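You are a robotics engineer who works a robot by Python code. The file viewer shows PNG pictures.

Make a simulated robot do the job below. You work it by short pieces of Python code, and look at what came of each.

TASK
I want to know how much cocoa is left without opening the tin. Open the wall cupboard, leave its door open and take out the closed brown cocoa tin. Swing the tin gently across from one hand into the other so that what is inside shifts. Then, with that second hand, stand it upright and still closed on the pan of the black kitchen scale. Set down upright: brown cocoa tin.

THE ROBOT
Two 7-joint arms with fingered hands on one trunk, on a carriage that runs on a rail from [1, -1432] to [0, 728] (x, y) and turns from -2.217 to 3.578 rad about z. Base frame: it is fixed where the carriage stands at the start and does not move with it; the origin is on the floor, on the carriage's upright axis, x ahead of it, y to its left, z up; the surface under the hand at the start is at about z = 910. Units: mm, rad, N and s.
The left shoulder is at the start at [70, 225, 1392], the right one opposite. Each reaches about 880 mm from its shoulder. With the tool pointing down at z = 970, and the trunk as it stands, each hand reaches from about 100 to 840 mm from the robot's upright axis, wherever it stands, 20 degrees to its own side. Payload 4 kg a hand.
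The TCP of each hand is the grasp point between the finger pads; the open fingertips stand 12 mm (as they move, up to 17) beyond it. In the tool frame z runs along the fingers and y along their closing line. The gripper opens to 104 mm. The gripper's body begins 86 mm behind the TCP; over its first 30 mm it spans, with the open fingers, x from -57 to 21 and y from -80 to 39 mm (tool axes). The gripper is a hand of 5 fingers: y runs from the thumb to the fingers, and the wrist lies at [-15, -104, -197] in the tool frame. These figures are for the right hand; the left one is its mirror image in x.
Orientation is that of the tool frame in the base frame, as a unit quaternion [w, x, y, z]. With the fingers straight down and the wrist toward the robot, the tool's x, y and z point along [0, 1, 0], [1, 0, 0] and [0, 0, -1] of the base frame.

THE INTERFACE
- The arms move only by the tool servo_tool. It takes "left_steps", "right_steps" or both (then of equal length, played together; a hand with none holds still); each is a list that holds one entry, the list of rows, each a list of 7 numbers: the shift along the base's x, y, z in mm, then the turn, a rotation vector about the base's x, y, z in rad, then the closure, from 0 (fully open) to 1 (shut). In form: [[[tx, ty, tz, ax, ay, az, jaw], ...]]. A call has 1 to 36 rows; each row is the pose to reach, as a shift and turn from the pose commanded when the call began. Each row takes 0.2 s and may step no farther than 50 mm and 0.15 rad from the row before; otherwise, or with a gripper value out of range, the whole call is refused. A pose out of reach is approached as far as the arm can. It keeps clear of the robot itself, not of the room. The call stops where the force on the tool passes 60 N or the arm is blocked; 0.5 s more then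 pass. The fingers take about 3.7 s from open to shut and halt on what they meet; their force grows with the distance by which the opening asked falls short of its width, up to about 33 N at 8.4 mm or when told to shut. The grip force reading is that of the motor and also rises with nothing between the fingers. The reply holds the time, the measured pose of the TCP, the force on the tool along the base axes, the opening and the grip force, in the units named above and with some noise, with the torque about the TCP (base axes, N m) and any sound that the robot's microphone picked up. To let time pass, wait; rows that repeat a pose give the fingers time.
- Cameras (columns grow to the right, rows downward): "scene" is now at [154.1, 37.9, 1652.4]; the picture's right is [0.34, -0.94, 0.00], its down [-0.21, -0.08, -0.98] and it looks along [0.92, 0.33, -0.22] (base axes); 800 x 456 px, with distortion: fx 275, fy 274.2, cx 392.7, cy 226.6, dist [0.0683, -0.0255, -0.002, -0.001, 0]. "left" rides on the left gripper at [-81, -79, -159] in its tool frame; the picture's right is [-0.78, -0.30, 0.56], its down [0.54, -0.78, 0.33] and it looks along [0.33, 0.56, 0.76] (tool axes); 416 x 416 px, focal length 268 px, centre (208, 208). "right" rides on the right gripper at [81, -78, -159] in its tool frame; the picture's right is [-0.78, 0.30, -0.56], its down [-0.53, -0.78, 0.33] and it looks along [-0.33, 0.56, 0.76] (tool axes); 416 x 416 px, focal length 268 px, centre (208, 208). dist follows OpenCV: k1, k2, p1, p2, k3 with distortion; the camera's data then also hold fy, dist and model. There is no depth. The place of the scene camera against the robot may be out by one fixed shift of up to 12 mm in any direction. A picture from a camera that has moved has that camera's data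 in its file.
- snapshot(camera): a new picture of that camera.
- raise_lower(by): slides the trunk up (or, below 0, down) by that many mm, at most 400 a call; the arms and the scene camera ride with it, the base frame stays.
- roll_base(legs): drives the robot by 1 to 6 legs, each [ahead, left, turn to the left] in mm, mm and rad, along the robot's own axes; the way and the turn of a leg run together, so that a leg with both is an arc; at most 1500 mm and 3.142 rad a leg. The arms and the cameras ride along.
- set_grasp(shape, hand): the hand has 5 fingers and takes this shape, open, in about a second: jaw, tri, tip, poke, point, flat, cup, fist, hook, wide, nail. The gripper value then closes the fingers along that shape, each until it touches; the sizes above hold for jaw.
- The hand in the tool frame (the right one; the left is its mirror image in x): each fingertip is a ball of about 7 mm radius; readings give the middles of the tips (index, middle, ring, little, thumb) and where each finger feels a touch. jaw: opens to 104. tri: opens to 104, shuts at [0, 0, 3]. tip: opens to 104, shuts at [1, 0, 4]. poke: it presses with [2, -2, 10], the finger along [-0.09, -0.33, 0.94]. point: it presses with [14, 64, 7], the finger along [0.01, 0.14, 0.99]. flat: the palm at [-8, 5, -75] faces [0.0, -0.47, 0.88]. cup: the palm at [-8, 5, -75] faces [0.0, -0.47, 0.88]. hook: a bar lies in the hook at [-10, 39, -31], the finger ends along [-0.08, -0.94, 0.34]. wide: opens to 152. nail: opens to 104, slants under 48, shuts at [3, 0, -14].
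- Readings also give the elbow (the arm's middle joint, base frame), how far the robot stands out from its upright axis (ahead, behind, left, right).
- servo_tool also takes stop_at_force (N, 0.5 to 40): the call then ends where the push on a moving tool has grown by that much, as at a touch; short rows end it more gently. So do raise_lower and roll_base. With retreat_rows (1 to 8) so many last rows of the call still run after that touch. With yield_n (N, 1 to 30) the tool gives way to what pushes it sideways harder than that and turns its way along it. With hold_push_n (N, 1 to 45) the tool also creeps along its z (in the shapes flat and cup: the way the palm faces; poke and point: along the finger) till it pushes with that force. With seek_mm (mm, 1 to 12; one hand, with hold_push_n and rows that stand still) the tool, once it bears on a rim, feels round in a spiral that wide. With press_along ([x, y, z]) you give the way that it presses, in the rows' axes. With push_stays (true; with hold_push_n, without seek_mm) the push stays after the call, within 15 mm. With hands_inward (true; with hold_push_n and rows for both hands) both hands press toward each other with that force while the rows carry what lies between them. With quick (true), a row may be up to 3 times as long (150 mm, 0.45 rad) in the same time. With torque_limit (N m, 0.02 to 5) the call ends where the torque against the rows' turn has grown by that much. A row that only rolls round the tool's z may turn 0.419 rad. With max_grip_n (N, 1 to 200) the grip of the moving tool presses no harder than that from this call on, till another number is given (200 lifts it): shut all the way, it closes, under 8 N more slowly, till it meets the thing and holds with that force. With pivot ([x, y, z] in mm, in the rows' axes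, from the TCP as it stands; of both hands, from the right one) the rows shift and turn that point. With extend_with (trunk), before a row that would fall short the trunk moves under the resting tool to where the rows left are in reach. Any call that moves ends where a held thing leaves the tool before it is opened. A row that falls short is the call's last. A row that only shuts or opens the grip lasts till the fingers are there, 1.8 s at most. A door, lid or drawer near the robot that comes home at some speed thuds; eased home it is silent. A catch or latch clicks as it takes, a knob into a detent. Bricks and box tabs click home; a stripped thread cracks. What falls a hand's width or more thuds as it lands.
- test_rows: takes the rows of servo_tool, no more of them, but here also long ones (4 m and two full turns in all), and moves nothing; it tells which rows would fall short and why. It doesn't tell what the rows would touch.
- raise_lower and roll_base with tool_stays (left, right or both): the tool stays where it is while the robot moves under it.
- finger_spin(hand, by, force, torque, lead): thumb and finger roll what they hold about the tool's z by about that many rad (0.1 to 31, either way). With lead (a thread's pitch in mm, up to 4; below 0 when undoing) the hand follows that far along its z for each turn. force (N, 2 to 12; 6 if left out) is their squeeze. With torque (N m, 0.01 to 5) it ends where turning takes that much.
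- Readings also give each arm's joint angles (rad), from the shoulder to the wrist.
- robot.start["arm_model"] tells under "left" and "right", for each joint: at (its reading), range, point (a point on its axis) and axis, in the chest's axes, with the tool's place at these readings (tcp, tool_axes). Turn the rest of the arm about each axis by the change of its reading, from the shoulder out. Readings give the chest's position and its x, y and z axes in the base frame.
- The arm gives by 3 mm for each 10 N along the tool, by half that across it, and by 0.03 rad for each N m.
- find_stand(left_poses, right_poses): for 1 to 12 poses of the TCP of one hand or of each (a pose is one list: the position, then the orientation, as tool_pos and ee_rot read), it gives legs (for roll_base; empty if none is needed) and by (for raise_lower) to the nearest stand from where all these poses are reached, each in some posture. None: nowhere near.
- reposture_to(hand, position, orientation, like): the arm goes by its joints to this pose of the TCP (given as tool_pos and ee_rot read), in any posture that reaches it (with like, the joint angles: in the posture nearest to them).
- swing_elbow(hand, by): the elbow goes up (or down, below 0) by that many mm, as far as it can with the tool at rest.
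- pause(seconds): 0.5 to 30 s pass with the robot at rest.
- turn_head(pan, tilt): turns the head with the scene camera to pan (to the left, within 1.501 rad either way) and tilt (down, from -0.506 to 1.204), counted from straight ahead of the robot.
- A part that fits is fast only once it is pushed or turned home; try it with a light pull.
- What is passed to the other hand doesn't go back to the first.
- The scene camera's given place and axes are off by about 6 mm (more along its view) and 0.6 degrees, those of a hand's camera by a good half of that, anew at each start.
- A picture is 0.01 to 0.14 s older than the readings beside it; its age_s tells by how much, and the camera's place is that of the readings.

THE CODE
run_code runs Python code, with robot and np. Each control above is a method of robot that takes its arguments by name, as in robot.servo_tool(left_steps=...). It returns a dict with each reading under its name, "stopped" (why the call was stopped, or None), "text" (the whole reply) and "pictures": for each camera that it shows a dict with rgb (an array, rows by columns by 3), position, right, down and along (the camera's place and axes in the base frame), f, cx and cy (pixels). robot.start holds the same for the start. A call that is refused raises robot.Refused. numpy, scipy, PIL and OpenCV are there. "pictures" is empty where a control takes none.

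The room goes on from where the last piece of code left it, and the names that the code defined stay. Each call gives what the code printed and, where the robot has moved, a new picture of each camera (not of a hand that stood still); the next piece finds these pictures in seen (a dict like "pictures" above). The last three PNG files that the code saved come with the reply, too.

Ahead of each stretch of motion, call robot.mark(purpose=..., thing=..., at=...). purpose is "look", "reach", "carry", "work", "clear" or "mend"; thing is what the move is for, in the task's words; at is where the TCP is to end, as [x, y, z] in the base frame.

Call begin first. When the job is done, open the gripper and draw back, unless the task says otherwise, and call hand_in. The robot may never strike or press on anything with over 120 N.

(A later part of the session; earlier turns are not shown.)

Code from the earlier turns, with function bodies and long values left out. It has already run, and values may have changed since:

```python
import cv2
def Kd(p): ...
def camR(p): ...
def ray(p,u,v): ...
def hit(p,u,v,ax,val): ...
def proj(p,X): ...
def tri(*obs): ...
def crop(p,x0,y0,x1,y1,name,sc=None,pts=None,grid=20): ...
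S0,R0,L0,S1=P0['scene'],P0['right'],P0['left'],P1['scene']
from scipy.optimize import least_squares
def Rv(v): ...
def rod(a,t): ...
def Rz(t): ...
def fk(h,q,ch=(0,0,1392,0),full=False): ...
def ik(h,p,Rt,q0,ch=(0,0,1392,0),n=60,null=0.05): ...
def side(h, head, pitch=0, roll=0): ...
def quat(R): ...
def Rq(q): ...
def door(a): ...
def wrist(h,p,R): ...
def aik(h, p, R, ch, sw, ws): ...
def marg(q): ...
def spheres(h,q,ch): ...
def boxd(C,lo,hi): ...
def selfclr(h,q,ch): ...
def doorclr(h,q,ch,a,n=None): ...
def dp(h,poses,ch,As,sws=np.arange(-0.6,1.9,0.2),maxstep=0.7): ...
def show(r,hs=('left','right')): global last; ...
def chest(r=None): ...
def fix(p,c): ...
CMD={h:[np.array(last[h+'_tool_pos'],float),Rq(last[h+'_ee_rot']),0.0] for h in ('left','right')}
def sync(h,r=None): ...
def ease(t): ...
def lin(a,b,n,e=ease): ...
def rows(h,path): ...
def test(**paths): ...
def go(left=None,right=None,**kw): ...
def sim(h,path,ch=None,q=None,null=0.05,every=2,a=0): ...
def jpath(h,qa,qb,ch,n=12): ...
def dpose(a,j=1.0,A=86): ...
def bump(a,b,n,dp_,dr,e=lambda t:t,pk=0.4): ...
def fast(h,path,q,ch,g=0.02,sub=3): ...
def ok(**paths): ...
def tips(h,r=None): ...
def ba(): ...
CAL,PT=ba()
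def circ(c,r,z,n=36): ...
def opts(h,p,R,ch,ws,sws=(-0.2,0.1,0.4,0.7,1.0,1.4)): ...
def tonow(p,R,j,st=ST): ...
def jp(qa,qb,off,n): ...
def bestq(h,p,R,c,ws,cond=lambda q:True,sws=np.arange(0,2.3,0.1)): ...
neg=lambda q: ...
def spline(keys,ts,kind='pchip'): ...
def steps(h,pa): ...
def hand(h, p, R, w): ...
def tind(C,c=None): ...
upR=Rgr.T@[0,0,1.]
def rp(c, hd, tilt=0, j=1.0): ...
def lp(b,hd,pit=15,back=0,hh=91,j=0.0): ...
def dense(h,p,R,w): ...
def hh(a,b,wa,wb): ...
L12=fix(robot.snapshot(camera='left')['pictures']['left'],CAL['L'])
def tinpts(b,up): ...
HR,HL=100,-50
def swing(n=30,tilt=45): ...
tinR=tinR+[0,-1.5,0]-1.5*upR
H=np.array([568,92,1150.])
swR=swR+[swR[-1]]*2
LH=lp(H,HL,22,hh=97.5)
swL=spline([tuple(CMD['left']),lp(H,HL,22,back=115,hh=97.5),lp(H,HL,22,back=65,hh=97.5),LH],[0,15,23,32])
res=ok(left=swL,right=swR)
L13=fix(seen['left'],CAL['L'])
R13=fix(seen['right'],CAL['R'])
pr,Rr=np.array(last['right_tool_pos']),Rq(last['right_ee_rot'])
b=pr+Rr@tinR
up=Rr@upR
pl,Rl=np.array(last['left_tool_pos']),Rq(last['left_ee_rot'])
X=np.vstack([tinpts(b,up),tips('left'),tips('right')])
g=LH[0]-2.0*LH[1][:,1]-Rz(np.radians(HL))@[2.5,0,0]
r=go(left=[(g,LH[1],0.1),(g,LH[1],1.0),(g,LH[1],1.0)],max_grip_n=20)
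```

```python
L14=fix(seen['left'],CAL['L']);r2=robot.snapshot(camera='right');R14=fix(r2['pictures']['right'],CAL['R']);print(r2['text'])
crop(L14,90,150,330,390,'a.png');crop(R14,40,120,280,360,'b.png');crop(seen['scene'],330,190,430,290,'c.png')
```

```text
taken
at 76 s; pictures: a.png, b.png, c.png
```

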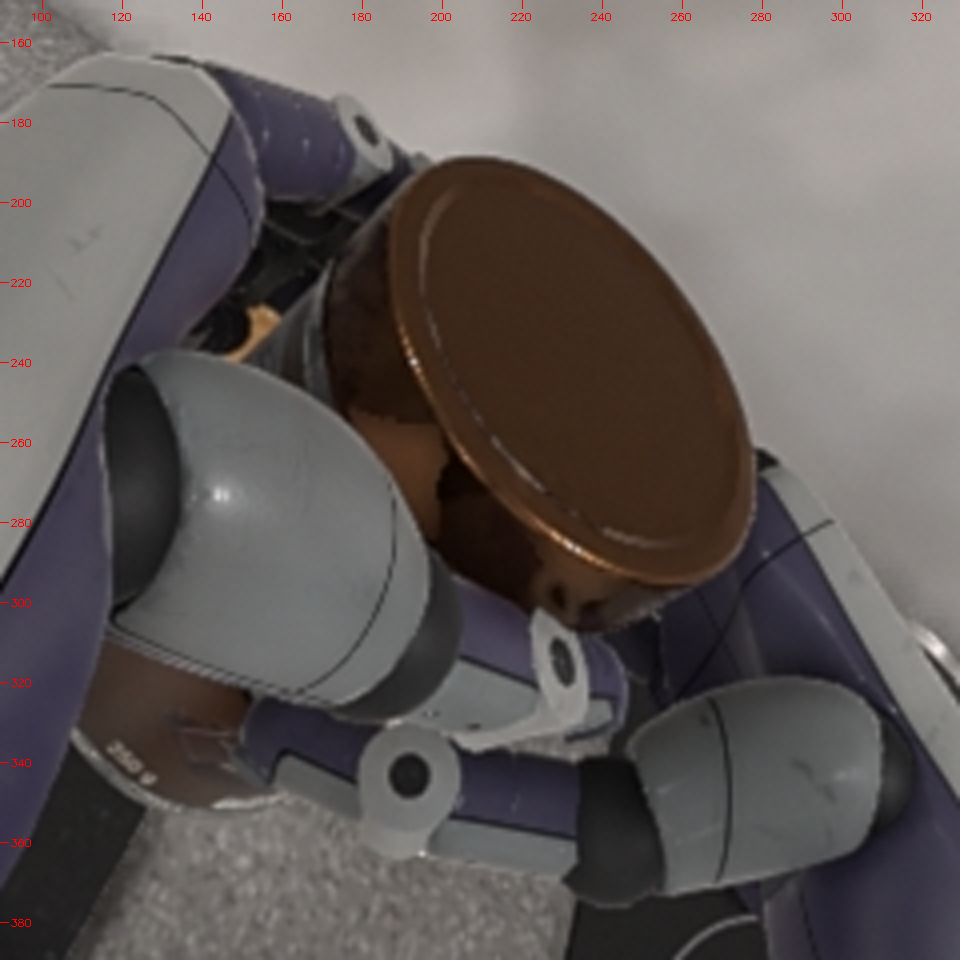

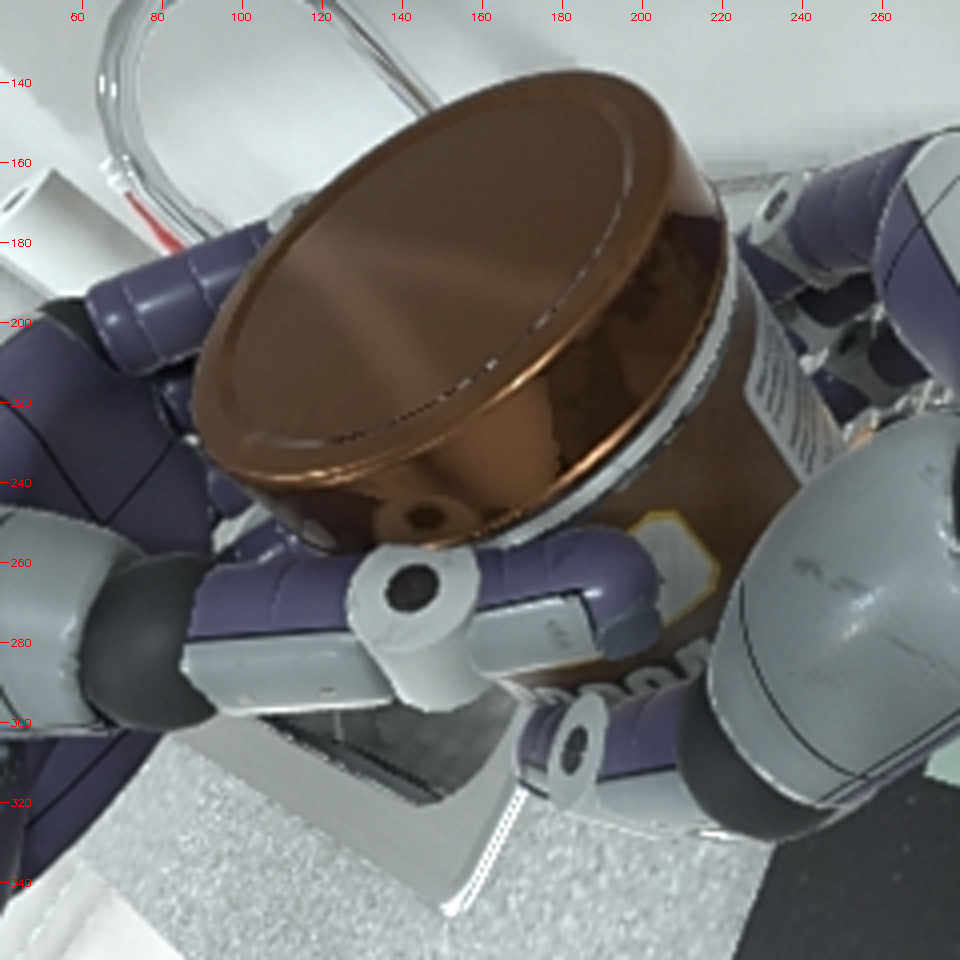

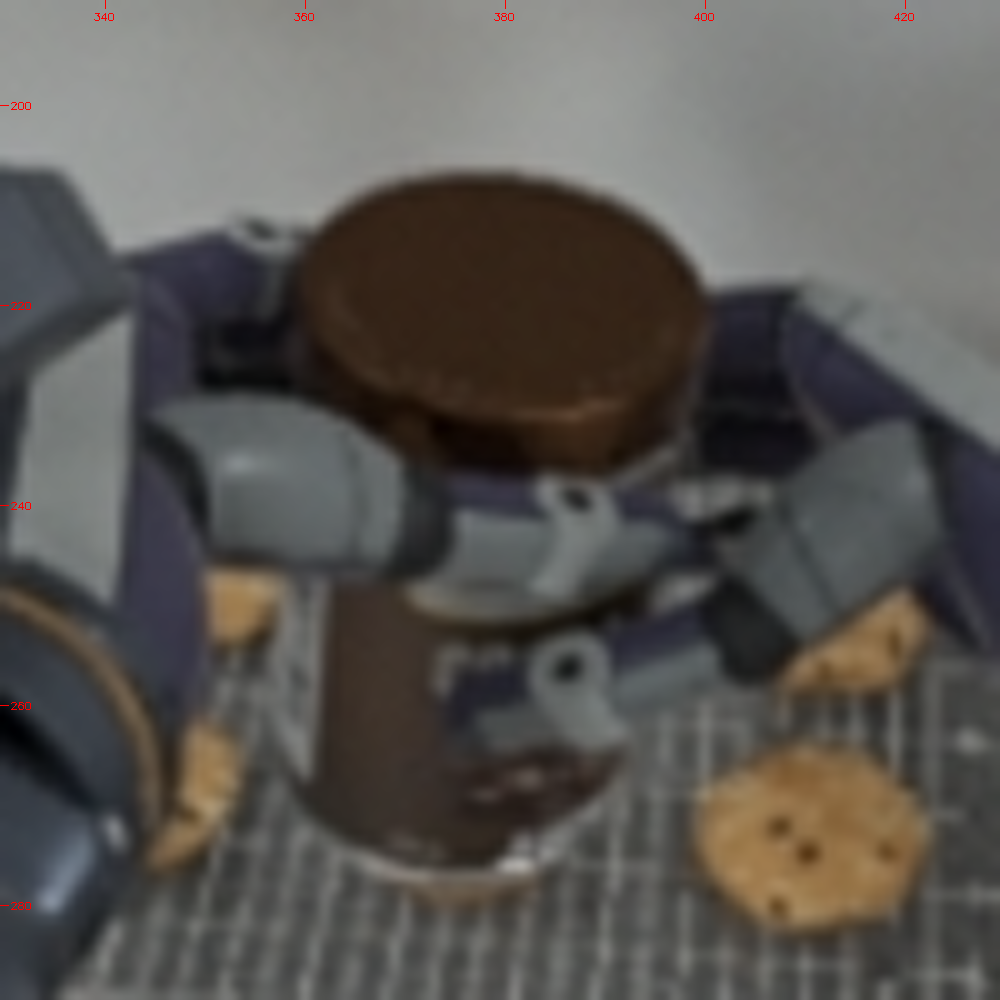

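```python
def sil(p,b,up,rl,rb):
    e1=np.cross(up,[1,0,0.]);e1/=np.linalg.norm(e1);e2=np.cross(up,e1);t=np.linspace(0,2*np.pi,240,endpoint=False)
    ring=lambda z,rr:proj(p,b+up*z+rr*(np.outer(np.cos(t),e1)+np.outer(np.sin(t),e2)))
    return {'lid':np.vstack([ring(108,rl),ring(124,rl),ring(126,rl-2)]),'body':np.vstack([ring(0,rb),ring(108,rb)])}
def fit_tin(obs,b0,rr=None):
    def f(x):
        up=np.r_[x[3:5]/100,1.];up/=np.linalg.norm(up);e=[]
        for p,w,D in obs:
            s=sil(p,x[:3],up,x[5],x[6])
            for k,pts in D.items():
                hull=cv2.convexHull(s[k].astype(np.float32))
                e+=[w*cv2.pointPolygonTest(hull,(float(u),float(v)),True) for u,v in pts]
        return np.r_[e,(x[5]-38.6),(x[6]-38)]
    s=least_squares(lambda d:f(np.r_[b0,0,0,38.6,38]+d-1),np.ones(7),diff_step=0.05);x=np.r_[b0,0,0,38.6,38]+s.x-1
    up=np.r_[x[3:5]/100,1.];up/=np.linalg.norm(up);print('fit',x,'rms',np.sqrt(np.mean(s.fun**2)));return x[:3],up
def px(x0,y0,sc,L): return [(x0+u/sc-.5,y0+v/sc-.5) for u,v in L]
S14=fix(seen['scene'],CAL['S'])
obs=[(L14,1,{'lid':px(90,150,4,[(470,156),(560,179),(650,244),(720,340),(755,450),(745,545),(400,185),(335,262),(324,340),(600,632)]),'body':px(90,150,4,[(72,735),(130,790),(200,811),(260,806),(280,322)])}),
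 (R14,1,{'lid':px(40,120,4,[(570,70),(470,92),(370,153),(260,260),(196,380),(205,455),(655,112),(722,220),(705,340),(600,450),(500,525),(300,535)]),'body':px(40,120,4,[(790,330),(840,432),(500,685)])}),
 (S14,1,{'lid':px(330,190,10,[(480,173),(620,200),(705,310),(295,290),(360,205)]),'body':px(330,190,10,[(265,650),(280,760),(360,860),(460,882),(560,855),(630,760)])})]
b,up=fit_tin(obs,H)
pl,Rl=np.array(last['left_tool_pos']),Rq(last['left_ee_rot']);pr,Rr=np.array(last['right_tool_pos']),Rq(last['right_ee_rot'])
print('axis in left',Rl.T@(b+up*95-pl),Rl.T@up,'in right',Rr.T@(b+up*53-pr),Rr.T@up)
for h,p_,R_ in (('left',pl,Rl),('right',pr,Rr)):
    for nm,Ls in (('tips',last[h+'_fingertips']),('touch',[t for t in last[h+'_touch'] if t])):
        d=p_+np.array(Ls)@R_.T-b;hh_=d@up;print(h,nm,'h',hh_,'r',np.linalg.norm(d-np.outer(hh_,up),axis=1))
```

```text
fit [ 563.76  102.89 1151.5     3.06  -11.54   40.13   39.52] rms 1.1382867158431424
axis in left [ 0.9   1.57 -2.58] [-0.96 -0.05 -0.27] in right [-0.85 -1.62  2.9 ] [ 0.89  0.   -0.45]
left tips h [96.97 81.13 66.17 55.52 94.49] r [44.07 45.08 45.28 49.27 43.52]
left touch h [ 96.89  80.88  65.29 107.59] r [40.73 39.76 39.39 40.28]
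right tips h [58.22 43.75 30.65 23.87 53.43] r [44.77 46.33 45.75 52.95 40.79]
right touch h [58.24 43.64 30.22 53.32] r [40.78 42.01 40.8  35.4 ]
at 76 s; pictures: none, as the robot has not moved
```

```python
g=CMD['right']
robot.mark(purpose='clear',thing='brown cocoa tin',at=[590,-130,1215])
r=go(right=[(g[0],g[1],0.03)]);show(r,('left',));print(r['left_fingertips'],r['right_fingertips'])
L15=fix(robot.snapshot(camera='left')['pictures']['left'],CAL['L']);R15=fix(robot.snapshot(camera='right')['pictures']['right'],CAL['R']);S15=fix(robot.snapshot(camera='scene')['pictures']['scene'],CAL['S'])
crop(L15,90,150,330,390,'a.png');crop(R15,40,120,280,360,'b.png');crop(S15,330,190,430,290,'c.png')
```

```text
t 77.0 stopped: None base [-0.5, 10.3, 0.151] chest [-0.5, 9.8, 1392.0]
right pos [567.6, 94.8, 1205.4] rot [-0.44, 0.528, 0.627, 0.365] F [0.3, 0.2, 0.4] T [-0.02, 0.0, 0.01] w 100.0 grip 0.0
    q [1.182, 0.815, -1.48, 1.861, -2.51, 0.213, -1.131] elbow [364.1, -396.4, 1301.2]
   left_mean force [0.71, 0.51, -0.25]
   left_touch [[-4.4, 39.0, 4.1], [12.1, 40.0, 3.9], [28.2, 39.3, 1.2], None, [0.0, -37.8, 2.3]]
   right_mean force [-0.6, -0.77, 0.03]
   right joints allow a turn about the tool's z of [6.283, -2.618]
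right err [-0.46 -0.93  1.5 ] [-0.28  0.35  0.08]
t 77.0 stopped: None base [-0.5, 10.3, 0.151] chest [-0.5, 9.8, 1392.0]
left pos [568.1, 87.7, 1246.1] rot [0.508, 0.349, 0.751, -0.237] F [0.2, -0.2, 0.5] T [-0.03, 0.0, 0.05] w 78.2 grip 19.9
    q [0.445, 0.218, -0.597, 2.149, -0.012, -1.185, 1.78] elbow [185.7, 325.7, 1096.2]
   left_mean force [0.71, 0.51, -0.25]
   left_touch [[-4.4, 39.0, 4.1], [12.1, 40.0, 3.9], [28.2, 39.3, 1.2], None, [0.0, -37.8, 2.3]]
   right_mean force [-0.6, -0.77, 0.03]
   right joints allow a turn about the tool's z of [6.283, -2.618]
[[-5.0, 43.2, 3.5], [11.3, 45.5, 4.1], [27.8, 46.3, 1.1], [41.9, 44.3, -12.7], [-0.2, -42.4, 3.9]] [[6.1, 57.2, 3.1], [-10.8, 57.9, 4.0], [-27.9, 58.1, 0.6], [-42.6, 56.7, -18.2], [-0.2, -58.3, 2.0]]
at 77 s; pictures: scene, right, left, a.png, b.png, c.png
```

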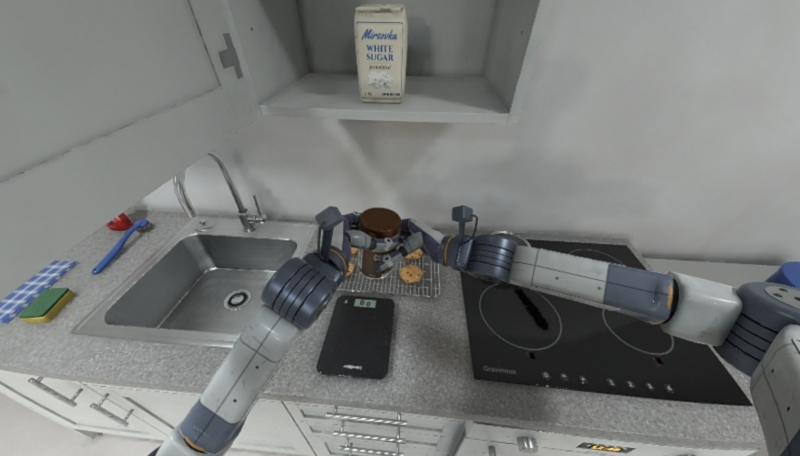

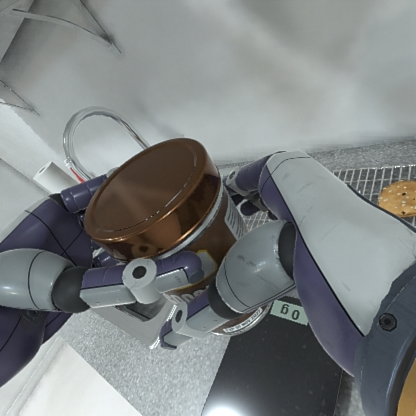

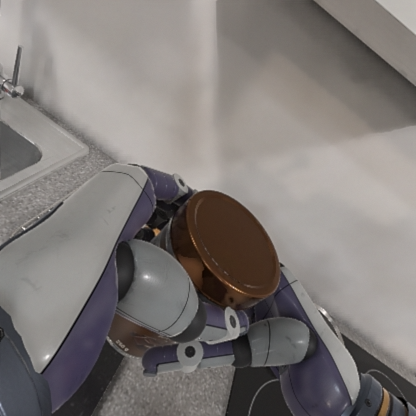

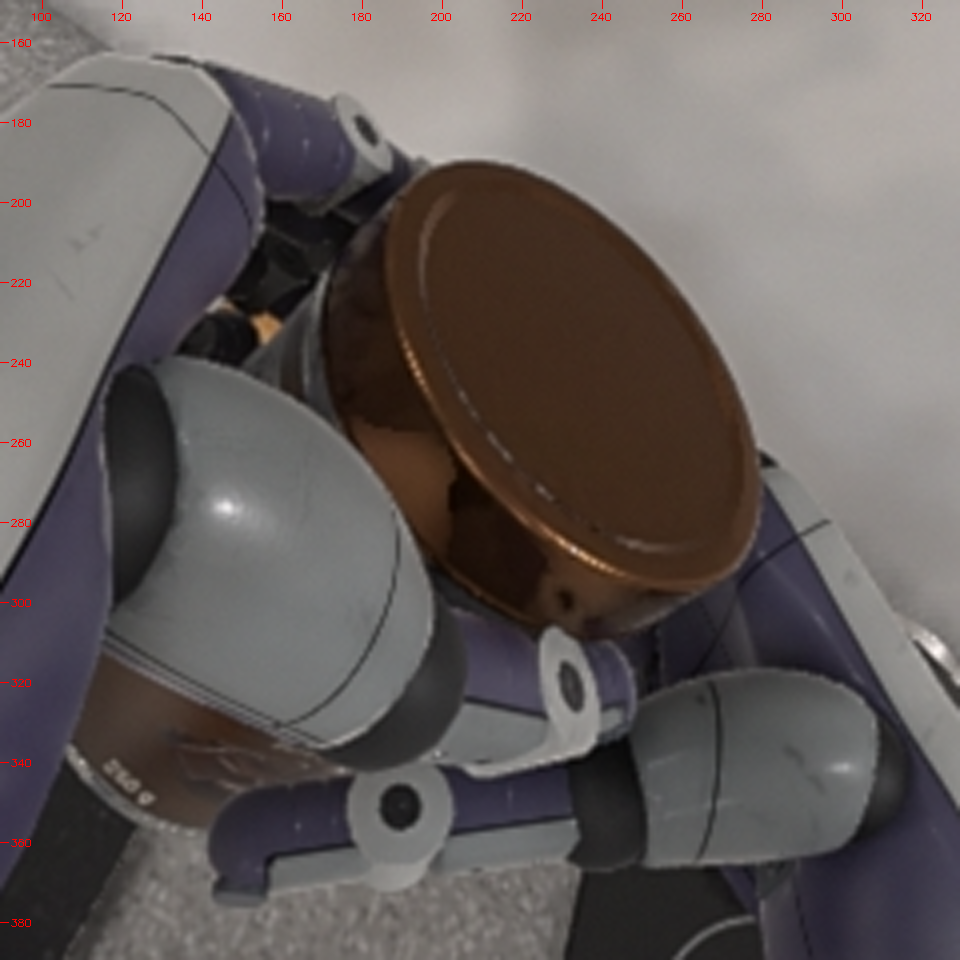

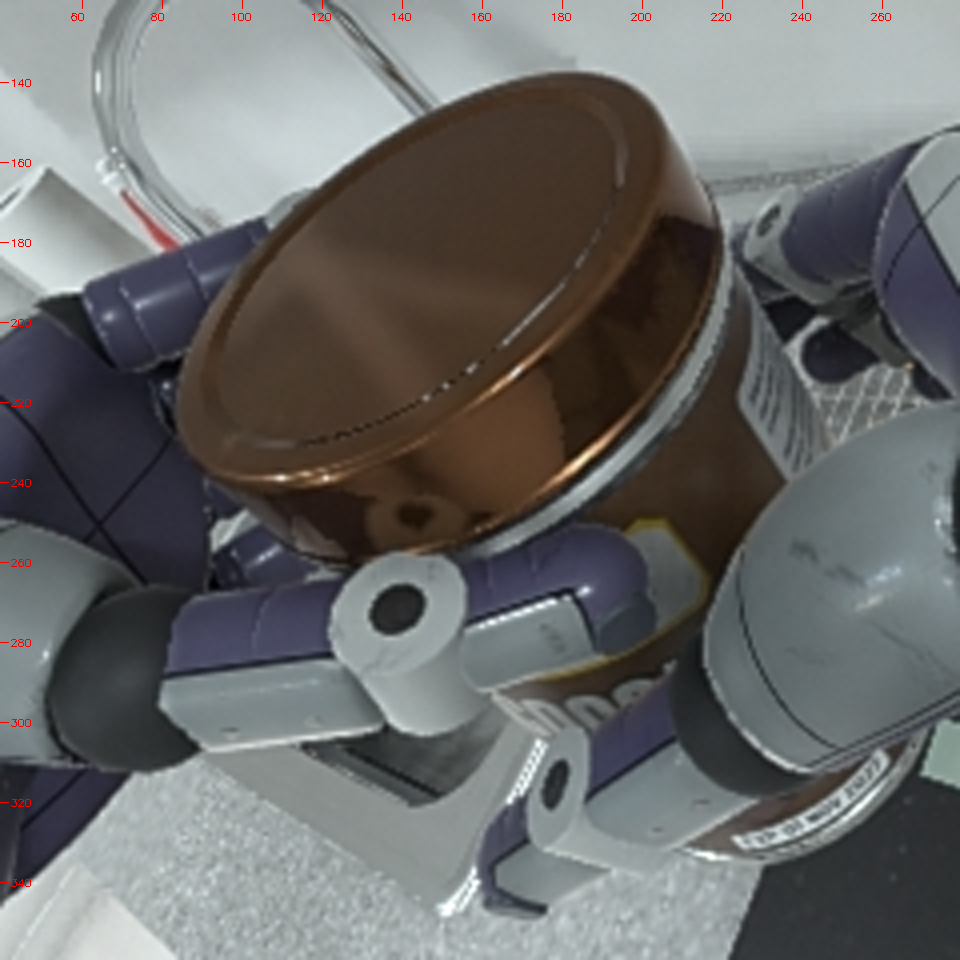

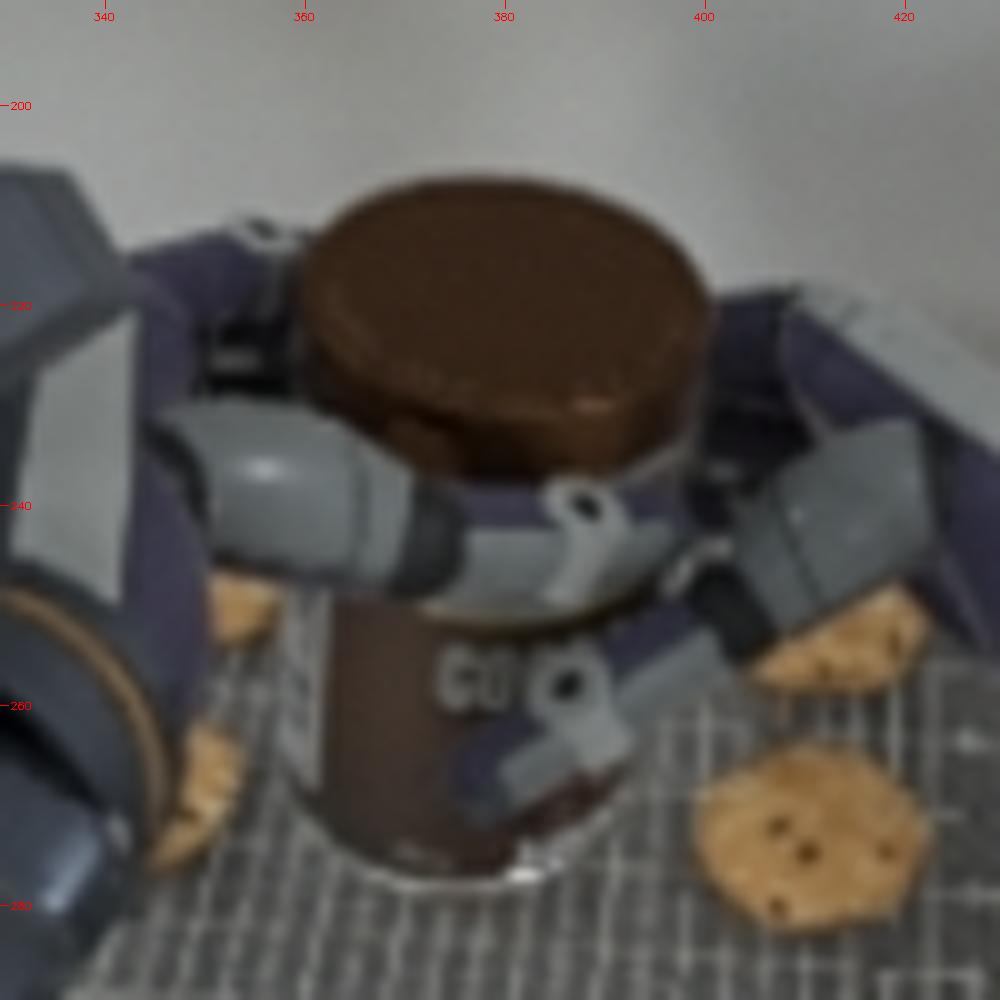

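```python
obs=[(L15,1,{'lid':px(90,150,4,[(475,160),(565,183),(655,247),(725,345),(761,470),(745,555),(400,190),(335,268),(324,345),(600,640),(470,597)]),'body':px(90,150,4,[(68,755),(120,808),(180,833),(280,327)])}),
 (R15,1,{'lid':px(40,120,4,[(570,71),(470,91),(370,148),(260,248),(178,400),(200,472),(655,115),(722,230),(700,345),(600,455),(500,527),(300,551)]),'body':px(40,120,4,[(785,345),(832,440),(505,715),(745,866),(850,830),(915,760)])}),
 (S15,1,{'lid':px(330,190,10,[(480,175),(620,200),(713,315),(297,295),(360,210)]),'body':px(330,190,10,[(272,650),(282,770),(360,868),(460,892),(560,862),(635,765)])})]
b,up=fit_tin(obs,b)
pl,Rl=np.array(last['left_tool_pos']),Rq(last['left_ee_rot'])
tinL,upL=Rl.T@(b-pl),Rl.T@up;print(tinL,upL,Rl.T@(b+up*95-pl))
crop(S15,305,285,410,390,'a.png',grid=10);crop(R15,190,280,360,416,'b.png',grid=10);crop(L12,110,335,240,416,'c.png',grid=10)
```

```text
fit [ 559.03   99.76 1152.14    5.56  -10.01   40.54   39.83] rms 1.1568549981081062
[92.83  0.96 20.92] [-0.96 -0.02 -0.27] [ 1.26 -1.24 -4.3 ]
at 77 s; pictures: a.png, b.png, c.png
```

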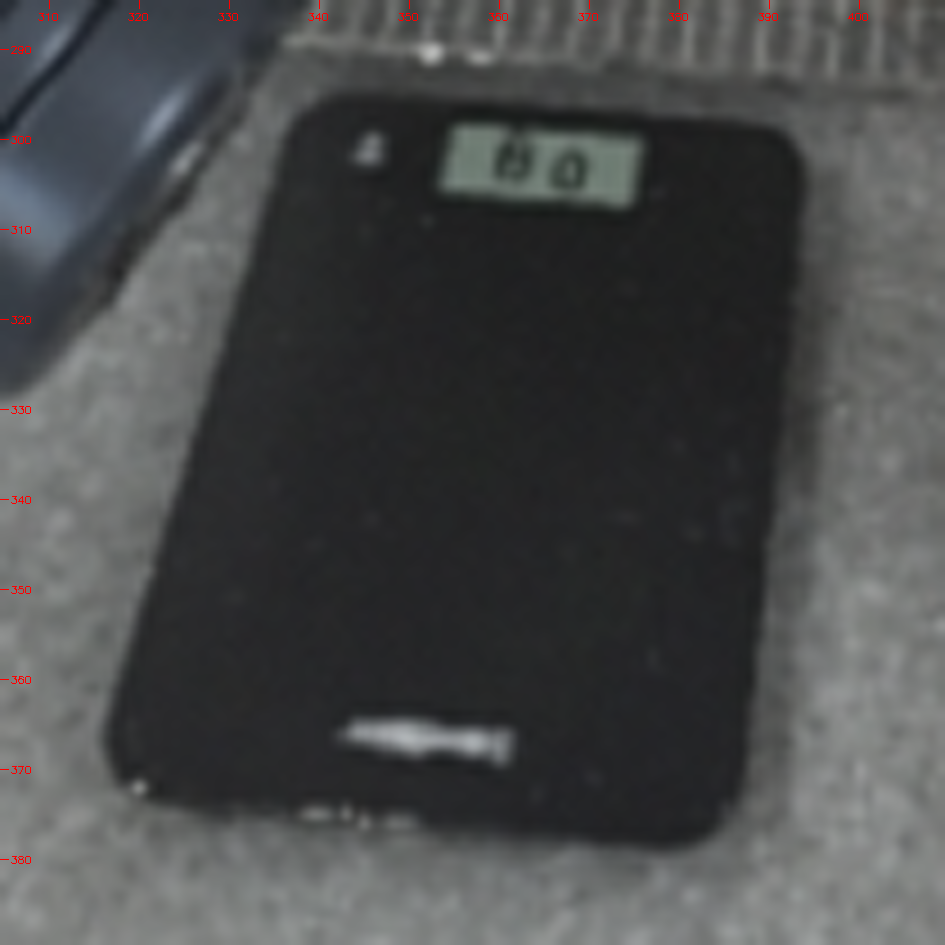

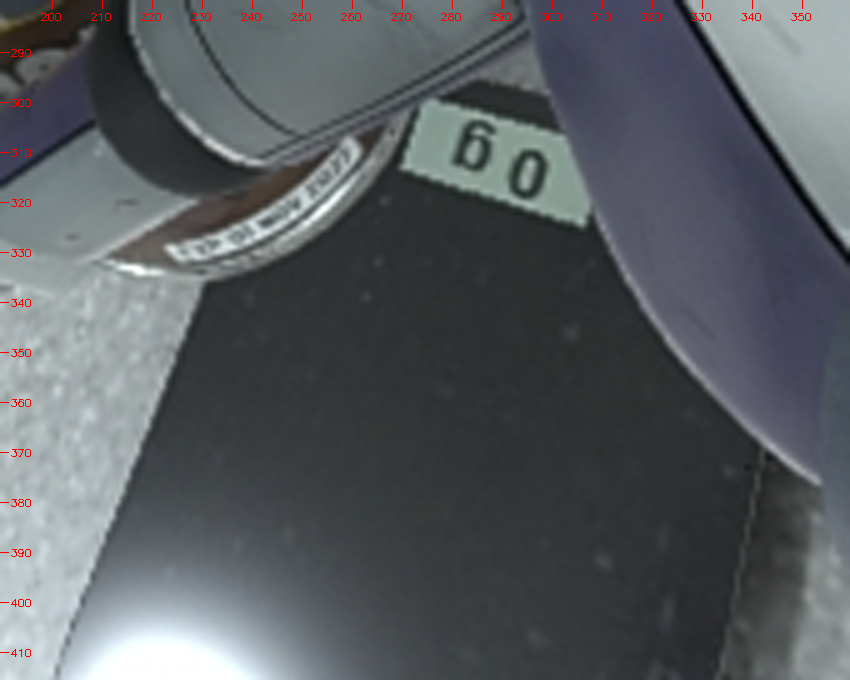

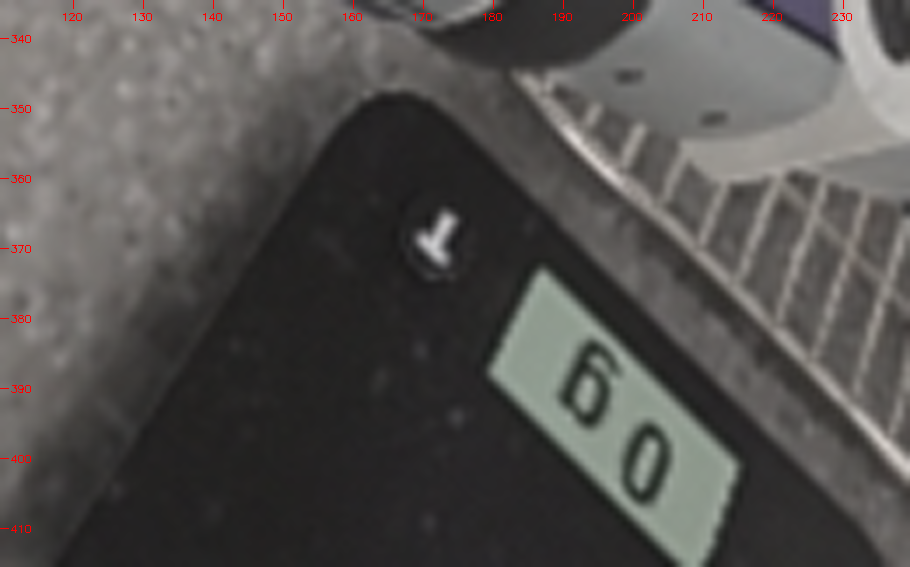

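```python
print(tri((S15,354.8,298),(R15,274.3,298.7),(L12,186.8,372.5)),tri((S15,353.2,305.8),(R15,269.5,313.3),(L12,179.2,388)),tri((S15,375,307.8),(R15,306.5,325),(fix(L0,CAL['L']),404.5,230.5)))
for uv in [(338,294.3),(394.8,299.3),(386.5,379.7),(314,373.5)]: print(hit(S15,*uv,2,930))
print(hit(R15,200,415,2,930),hit(R15,333.5,415,2,930))
def align(a,b_):
    v=np.cross(a,b_);s=np.linalg.norm(v);return Rv(v/s*np.arctan2(s,a@b_)) if s>1e-9 else np.eye(3)
def lplace(bot,turn):
    R=Rz(np.radians(turn))@align(Rl@upL,np.array([0,0,1.]))@Rl;return (np.array(bot,float)-R@tinL,R,1.0)
SC=np.array([515,147,930.])
r0=CMD['right'];ub=-Rz(np.radians(HR))@[1,0,0.]
pR=spline([tuple(r0),(r0[0]+ub*55+[0,0,-4],r0[1],0.0),(r0[0]+ub*140+[0,0,-4],side('right',96,20),0.0),(np.array([590,-120,1205.]),side('right',92,24),0.0)],[0,5,10,16])
l0=(CMD['left'][0],CMD['left'][1],1.0)
pL=[l0]*4+spline([l0,lplace([535,135,1070],4),lplace(SC+[0,0,25],8)],[0,8,17],'cubic')
pR=pR+[pR[-1]]*(len(pL)-len(pR))
print(ok(left=pL+[lplace(SC+[0,0,-5],8)],right=pR+[pR[-1]]),steps('left',pL),steps('right',pR))
for i in range(9): print(hh(pR[i],pL[i],58,44))
q=sim('left',pL,null=0.02,every=5,a=89)
```

```text
(array([626.6, 178. , 928.2]), [1.6, 1.7, 0.9]) (array([601.7, 177.7, 927.1]), [2.1, 2.0, 0.9]) (array([601.3, 116.6, 925.5]), [1.7, 3.4, 1.9])
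[631.74 229.5  930.  ]
[630.13  62.44 930.  ]
[414.77  60.79 930.  ]
[412.69 227.25 930.  ]
[433.21 227.46 930.  ] [515.08  59.71 930.  ]
OK (np.float64(18.56176437742709), np.float64(0.022797713028228205)) (np.float64(18.495476197269713), np.float64(0.02059655042497927))
[19. 28.]
[24. 34.]
[30. 42.]
[35. 52.]
[40. 64.]
[47. 80.]
[ 59. 100.]
[ 78. 124.]
[ 99. 144.]
0 [ 567.   90. 1248.] [ 0.45  0.22 -0.59  2.15 -0.   -1.19  1.77] err 0.0 m 0.36 elb [ 184.  328. 1098.] self 55 door 130
5 [ 564.   95. 1241.] [ 0.41  0.21 -0.57  2.16 -0.02 -1.16  1.76] err 0.0 m 0.36 elb [ 172.  326. 1091.] self 53 door 134
10 [ 544.  127. 1182.] [ 0.15  0.25 -0.49  2.16 -0.11 -0.88  1.81] err 0.0 m 0.35 elb [  89.  328. 1067.] self 61 door 160
15 [ 525.  144. 1096.] [-0.08  0.19 -0.4   2.03 -0.25 -0.57  1.83] err 0.0 m 0.48 elb [  16.  297. 1056.] self 28 door 184
20 [ 519.  145. 1050.] [-0.16  0.11 -0.36  1.93 -0.32 -0.43  1.8 ] err 0.0 m 0.51 elb [  -5.  269. 1055.] self 6 door 194
at 77 s; pictures: scene
```

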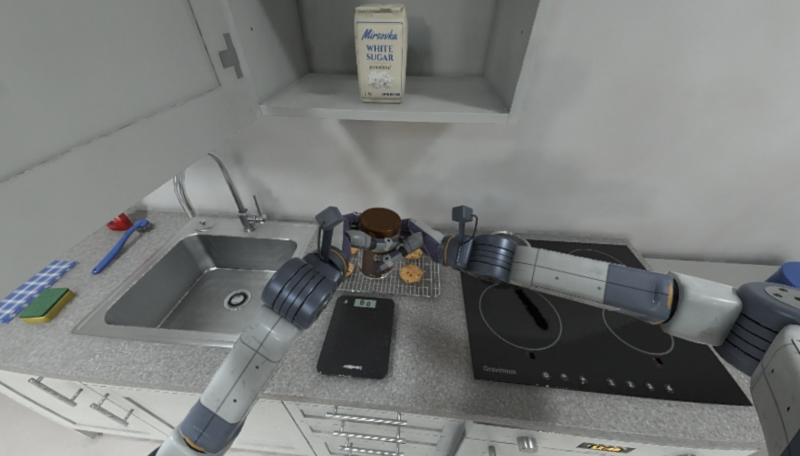

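```python
SC=np.array([515,146,928.])
pL=[l0]*4+spline([l0,lplace([535,135,1070],4),lplace(SC+[0,0,18],8)],[0,8,17],'cubic')
robot.mark(purpose='carry',thing='brown cocoa tin',at=[float(x) for x in lplace(SC,8)[0]])
r=go(left=pL,right=pR);print(r['left_fingertips'])
L16=fix(robot.snapshot(camera='left')['pictures']['left'],CAL['L']);R16=fix(robot.snapshot(camera='right')['pictures']['right'],CAL['R']);S16=fix(robot.snapshot(camera='scene')['pictures']['scene'],CAL['S'])
p_,R_=np.array(last['left_tool_pos']),Rq(last['left_ee_rot']);X=tinpts(p_+R_@tinL,R_@upL)
crop(L16,90,150,330,390,'a.png',pts=proj(L16,X))
u,v=proj(R16,X).mean(0).astype(int);print(u,v);bx=(max(0,u-60),max(0,min(v-60,296)));crop(R16,bx[0],bx[1],bx[0]+120,bx[1]+120,'b.png',pts=proj(R16,X))
crop(S16,305,280,405,380,'c.png',pts=proj(S16,X))
```

```text
t 82.2 stopped: None base [-0.5, 10.3, 0.151] chest [-0.5, 9.9, 1392.0]
left pos [520.2, 141.5, 1040.1] rot [0.563, 0.281, 0.744, -0.225] F [1.8, 0.5, 0.2] T [-0.03, -0.02, -0.05] w 78.3 grip 19.6
    q [-0.133, 0.187, -0.424, 1.904, -0.468, -0.428, 2.018] elbow [1.3, 291.1, 1059.2]
right pos [588.5, -121.4, 1205.1] rot [-0.391, 0.582, 0.604, 0.378] F [-0.2, -0.1, 0.6] T [0.01, -0.05, -0.01] w 100.7 grip 0.0
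    q [1.813, 1.248, -2.241, 1.883, -2.541, -0.176, -0.981] elbow [272.6, -499.8, 1407.4]
   left_touch [[-5.3, 39.1, 3.6], [11.8, 39.8, 3.6], [27.2, 41.1, 0.1], None, [0.5, -36.5, 2.0]]
   left joints allow a turn about the tool's z of [5.236, -1.92]
   right joints allow a turn about the tool's z of [0.175, -2.618]
left err [ 1.04 -2.43 -0.95] [ 0.18 -0.21 -0.2 ]
right err [-1.5 -1.4  0.1] [-0.08 -0.09  0.07]
[[-6.4, 42.6, 3.5], [11.3, 45.5, 4.1], [27.8, 46.3, 1.1], [41.9, 44.3, -12.7], [-0.2, -42.4, 3.9]]
108 342
at 82 s; pictures: scene, right, left, a.png, b.png, c.png
```

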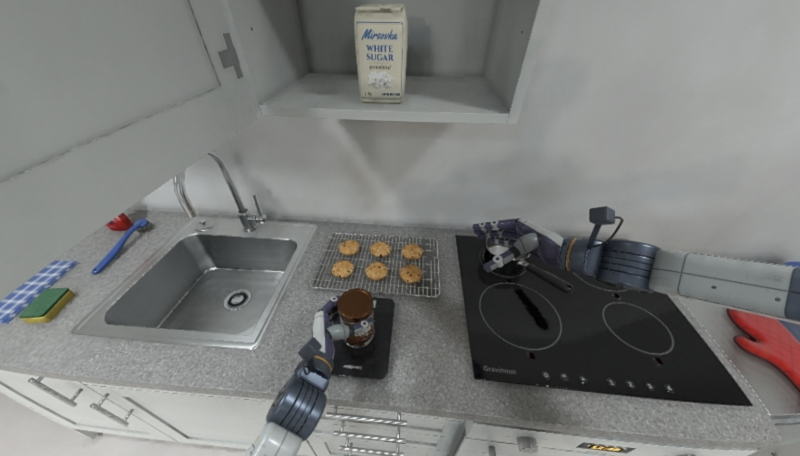

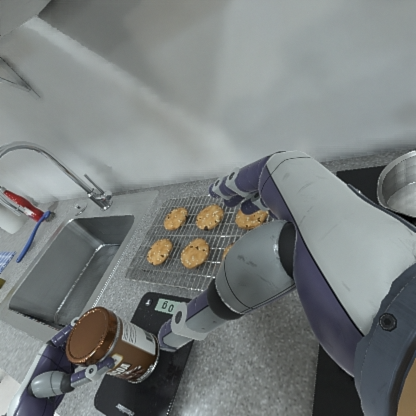

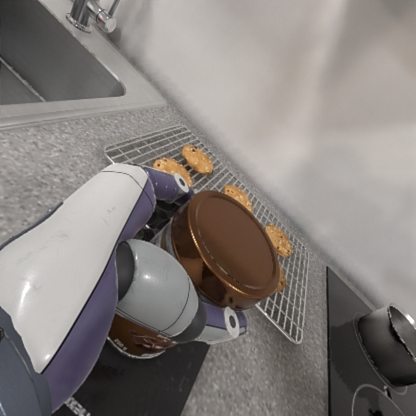

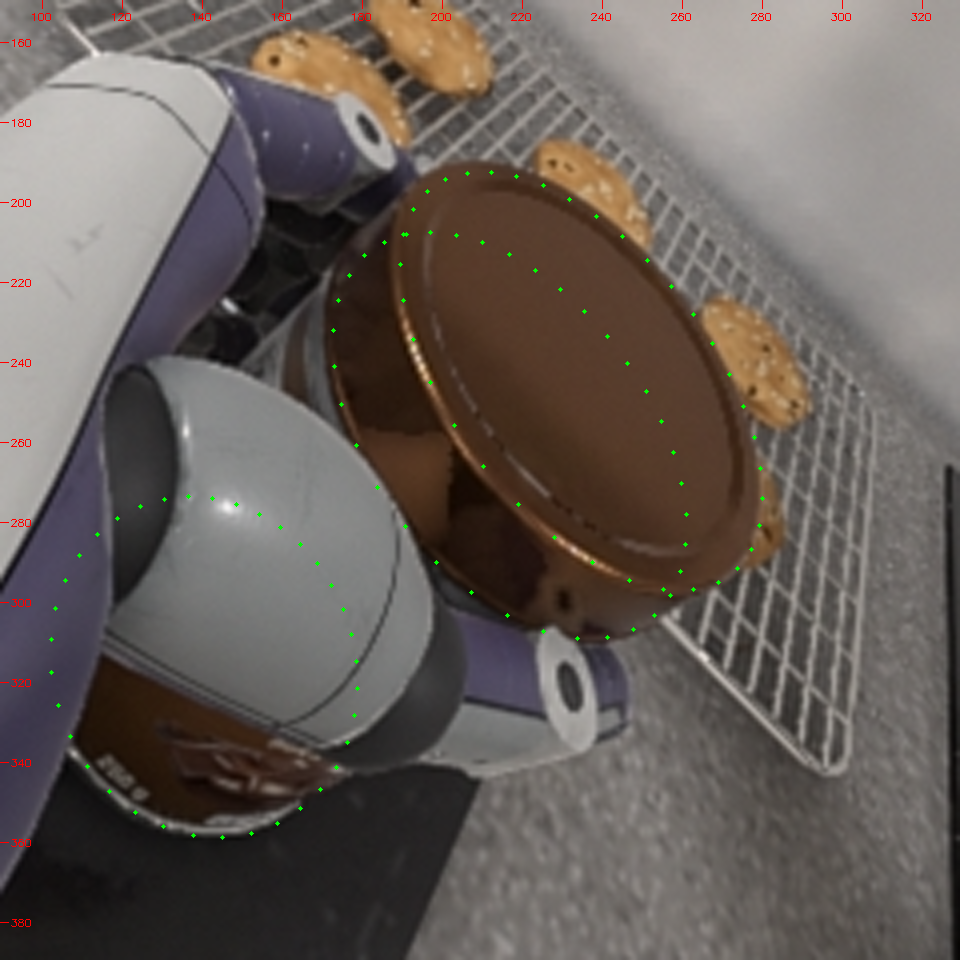

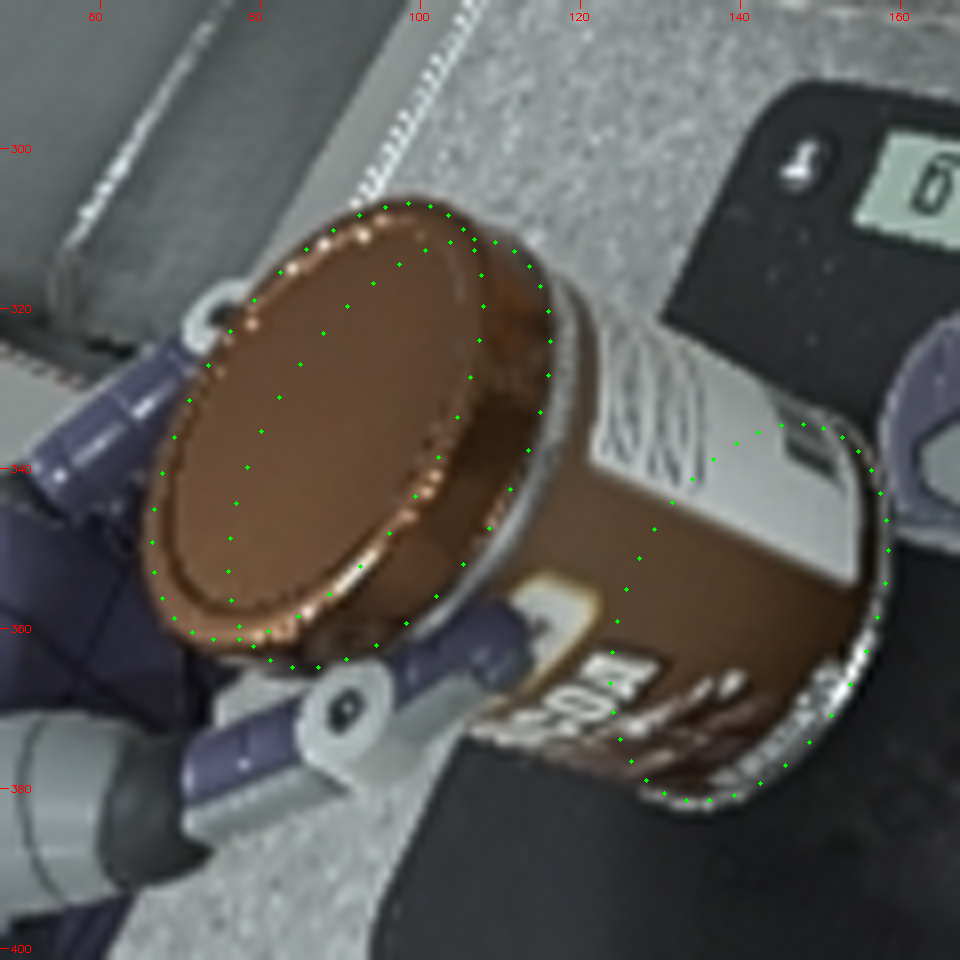

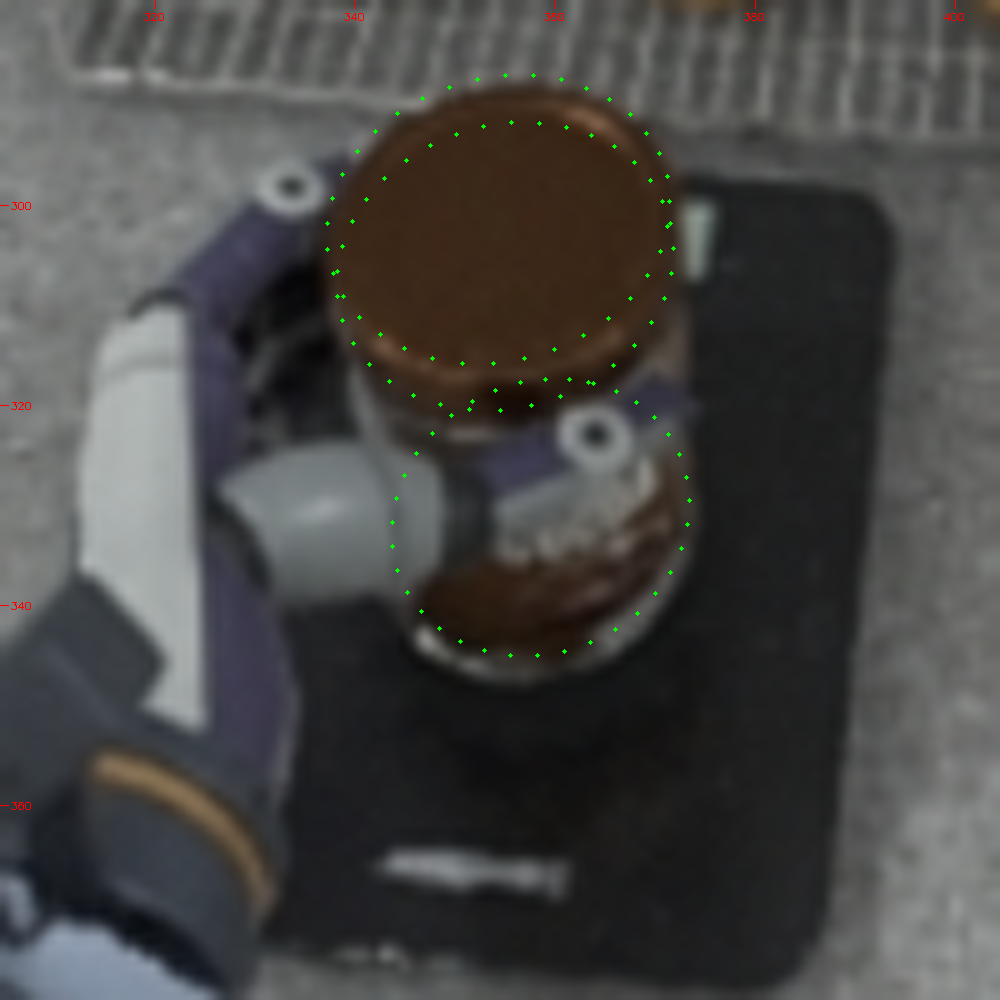

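```python
l0=CMD['left']
pa=[(l0[0]+[0,0,-d],l0[1],1.0) for d in (4,8,11,13,14.5,16,17.5,19,20.5,22,23.5)]
robot.mark(purpose='carry',thing='brown cocoa tin',at=[float(x) for x in lplace(SC,8)[0]])
r=go(left=pa,stop_at_force=4)
R17=fix(robot.snapshot(camera='right')['pictures']['right'],CAL['R']);crop(R17,60,280,200,416,'a.png')
```

```text
t 84.9 stopped: stopped in row 11 (left hand): the force on the tool changed by as much as was asked; the commanded pose now lies on the row's line, as far along as the tool got base [-0.5, 10.2, 0.151] chest [-1.1, 9.6, 1391.9]
left pos [520.1, 142.2, 1024.2] rot [0.566, 0.277, 0.743, -0.226] F [1.4, 0.0, 1.2] T [-0.06, 0.0, 0.01] w 71.6 grip 20.0
    q [-0.15, 0.152, -0.396, 1.854, -0.497, -0.365, 2.019] elbow [-4.2, 278.8, 1055.7]
   left_touch [[-6.2, 38.4, 4.6], [11.0, 39.6, 3.4], [28.5, 40.1, 0.2], None, [-0.9, -37.6, 0.9]]
   left joints allow a turn about the tool's z of [5.061, -1.92]
   stopped in row 11 (left hand) the force on the tool changed by as much as was asked; the commanded pose now lies on the row's line, as far along as the tool got
left err [ 0.94 -1.73  6.65] [-0.28 -0.4   0.12]
at 85 s; pictures: scene, left, a.png
```

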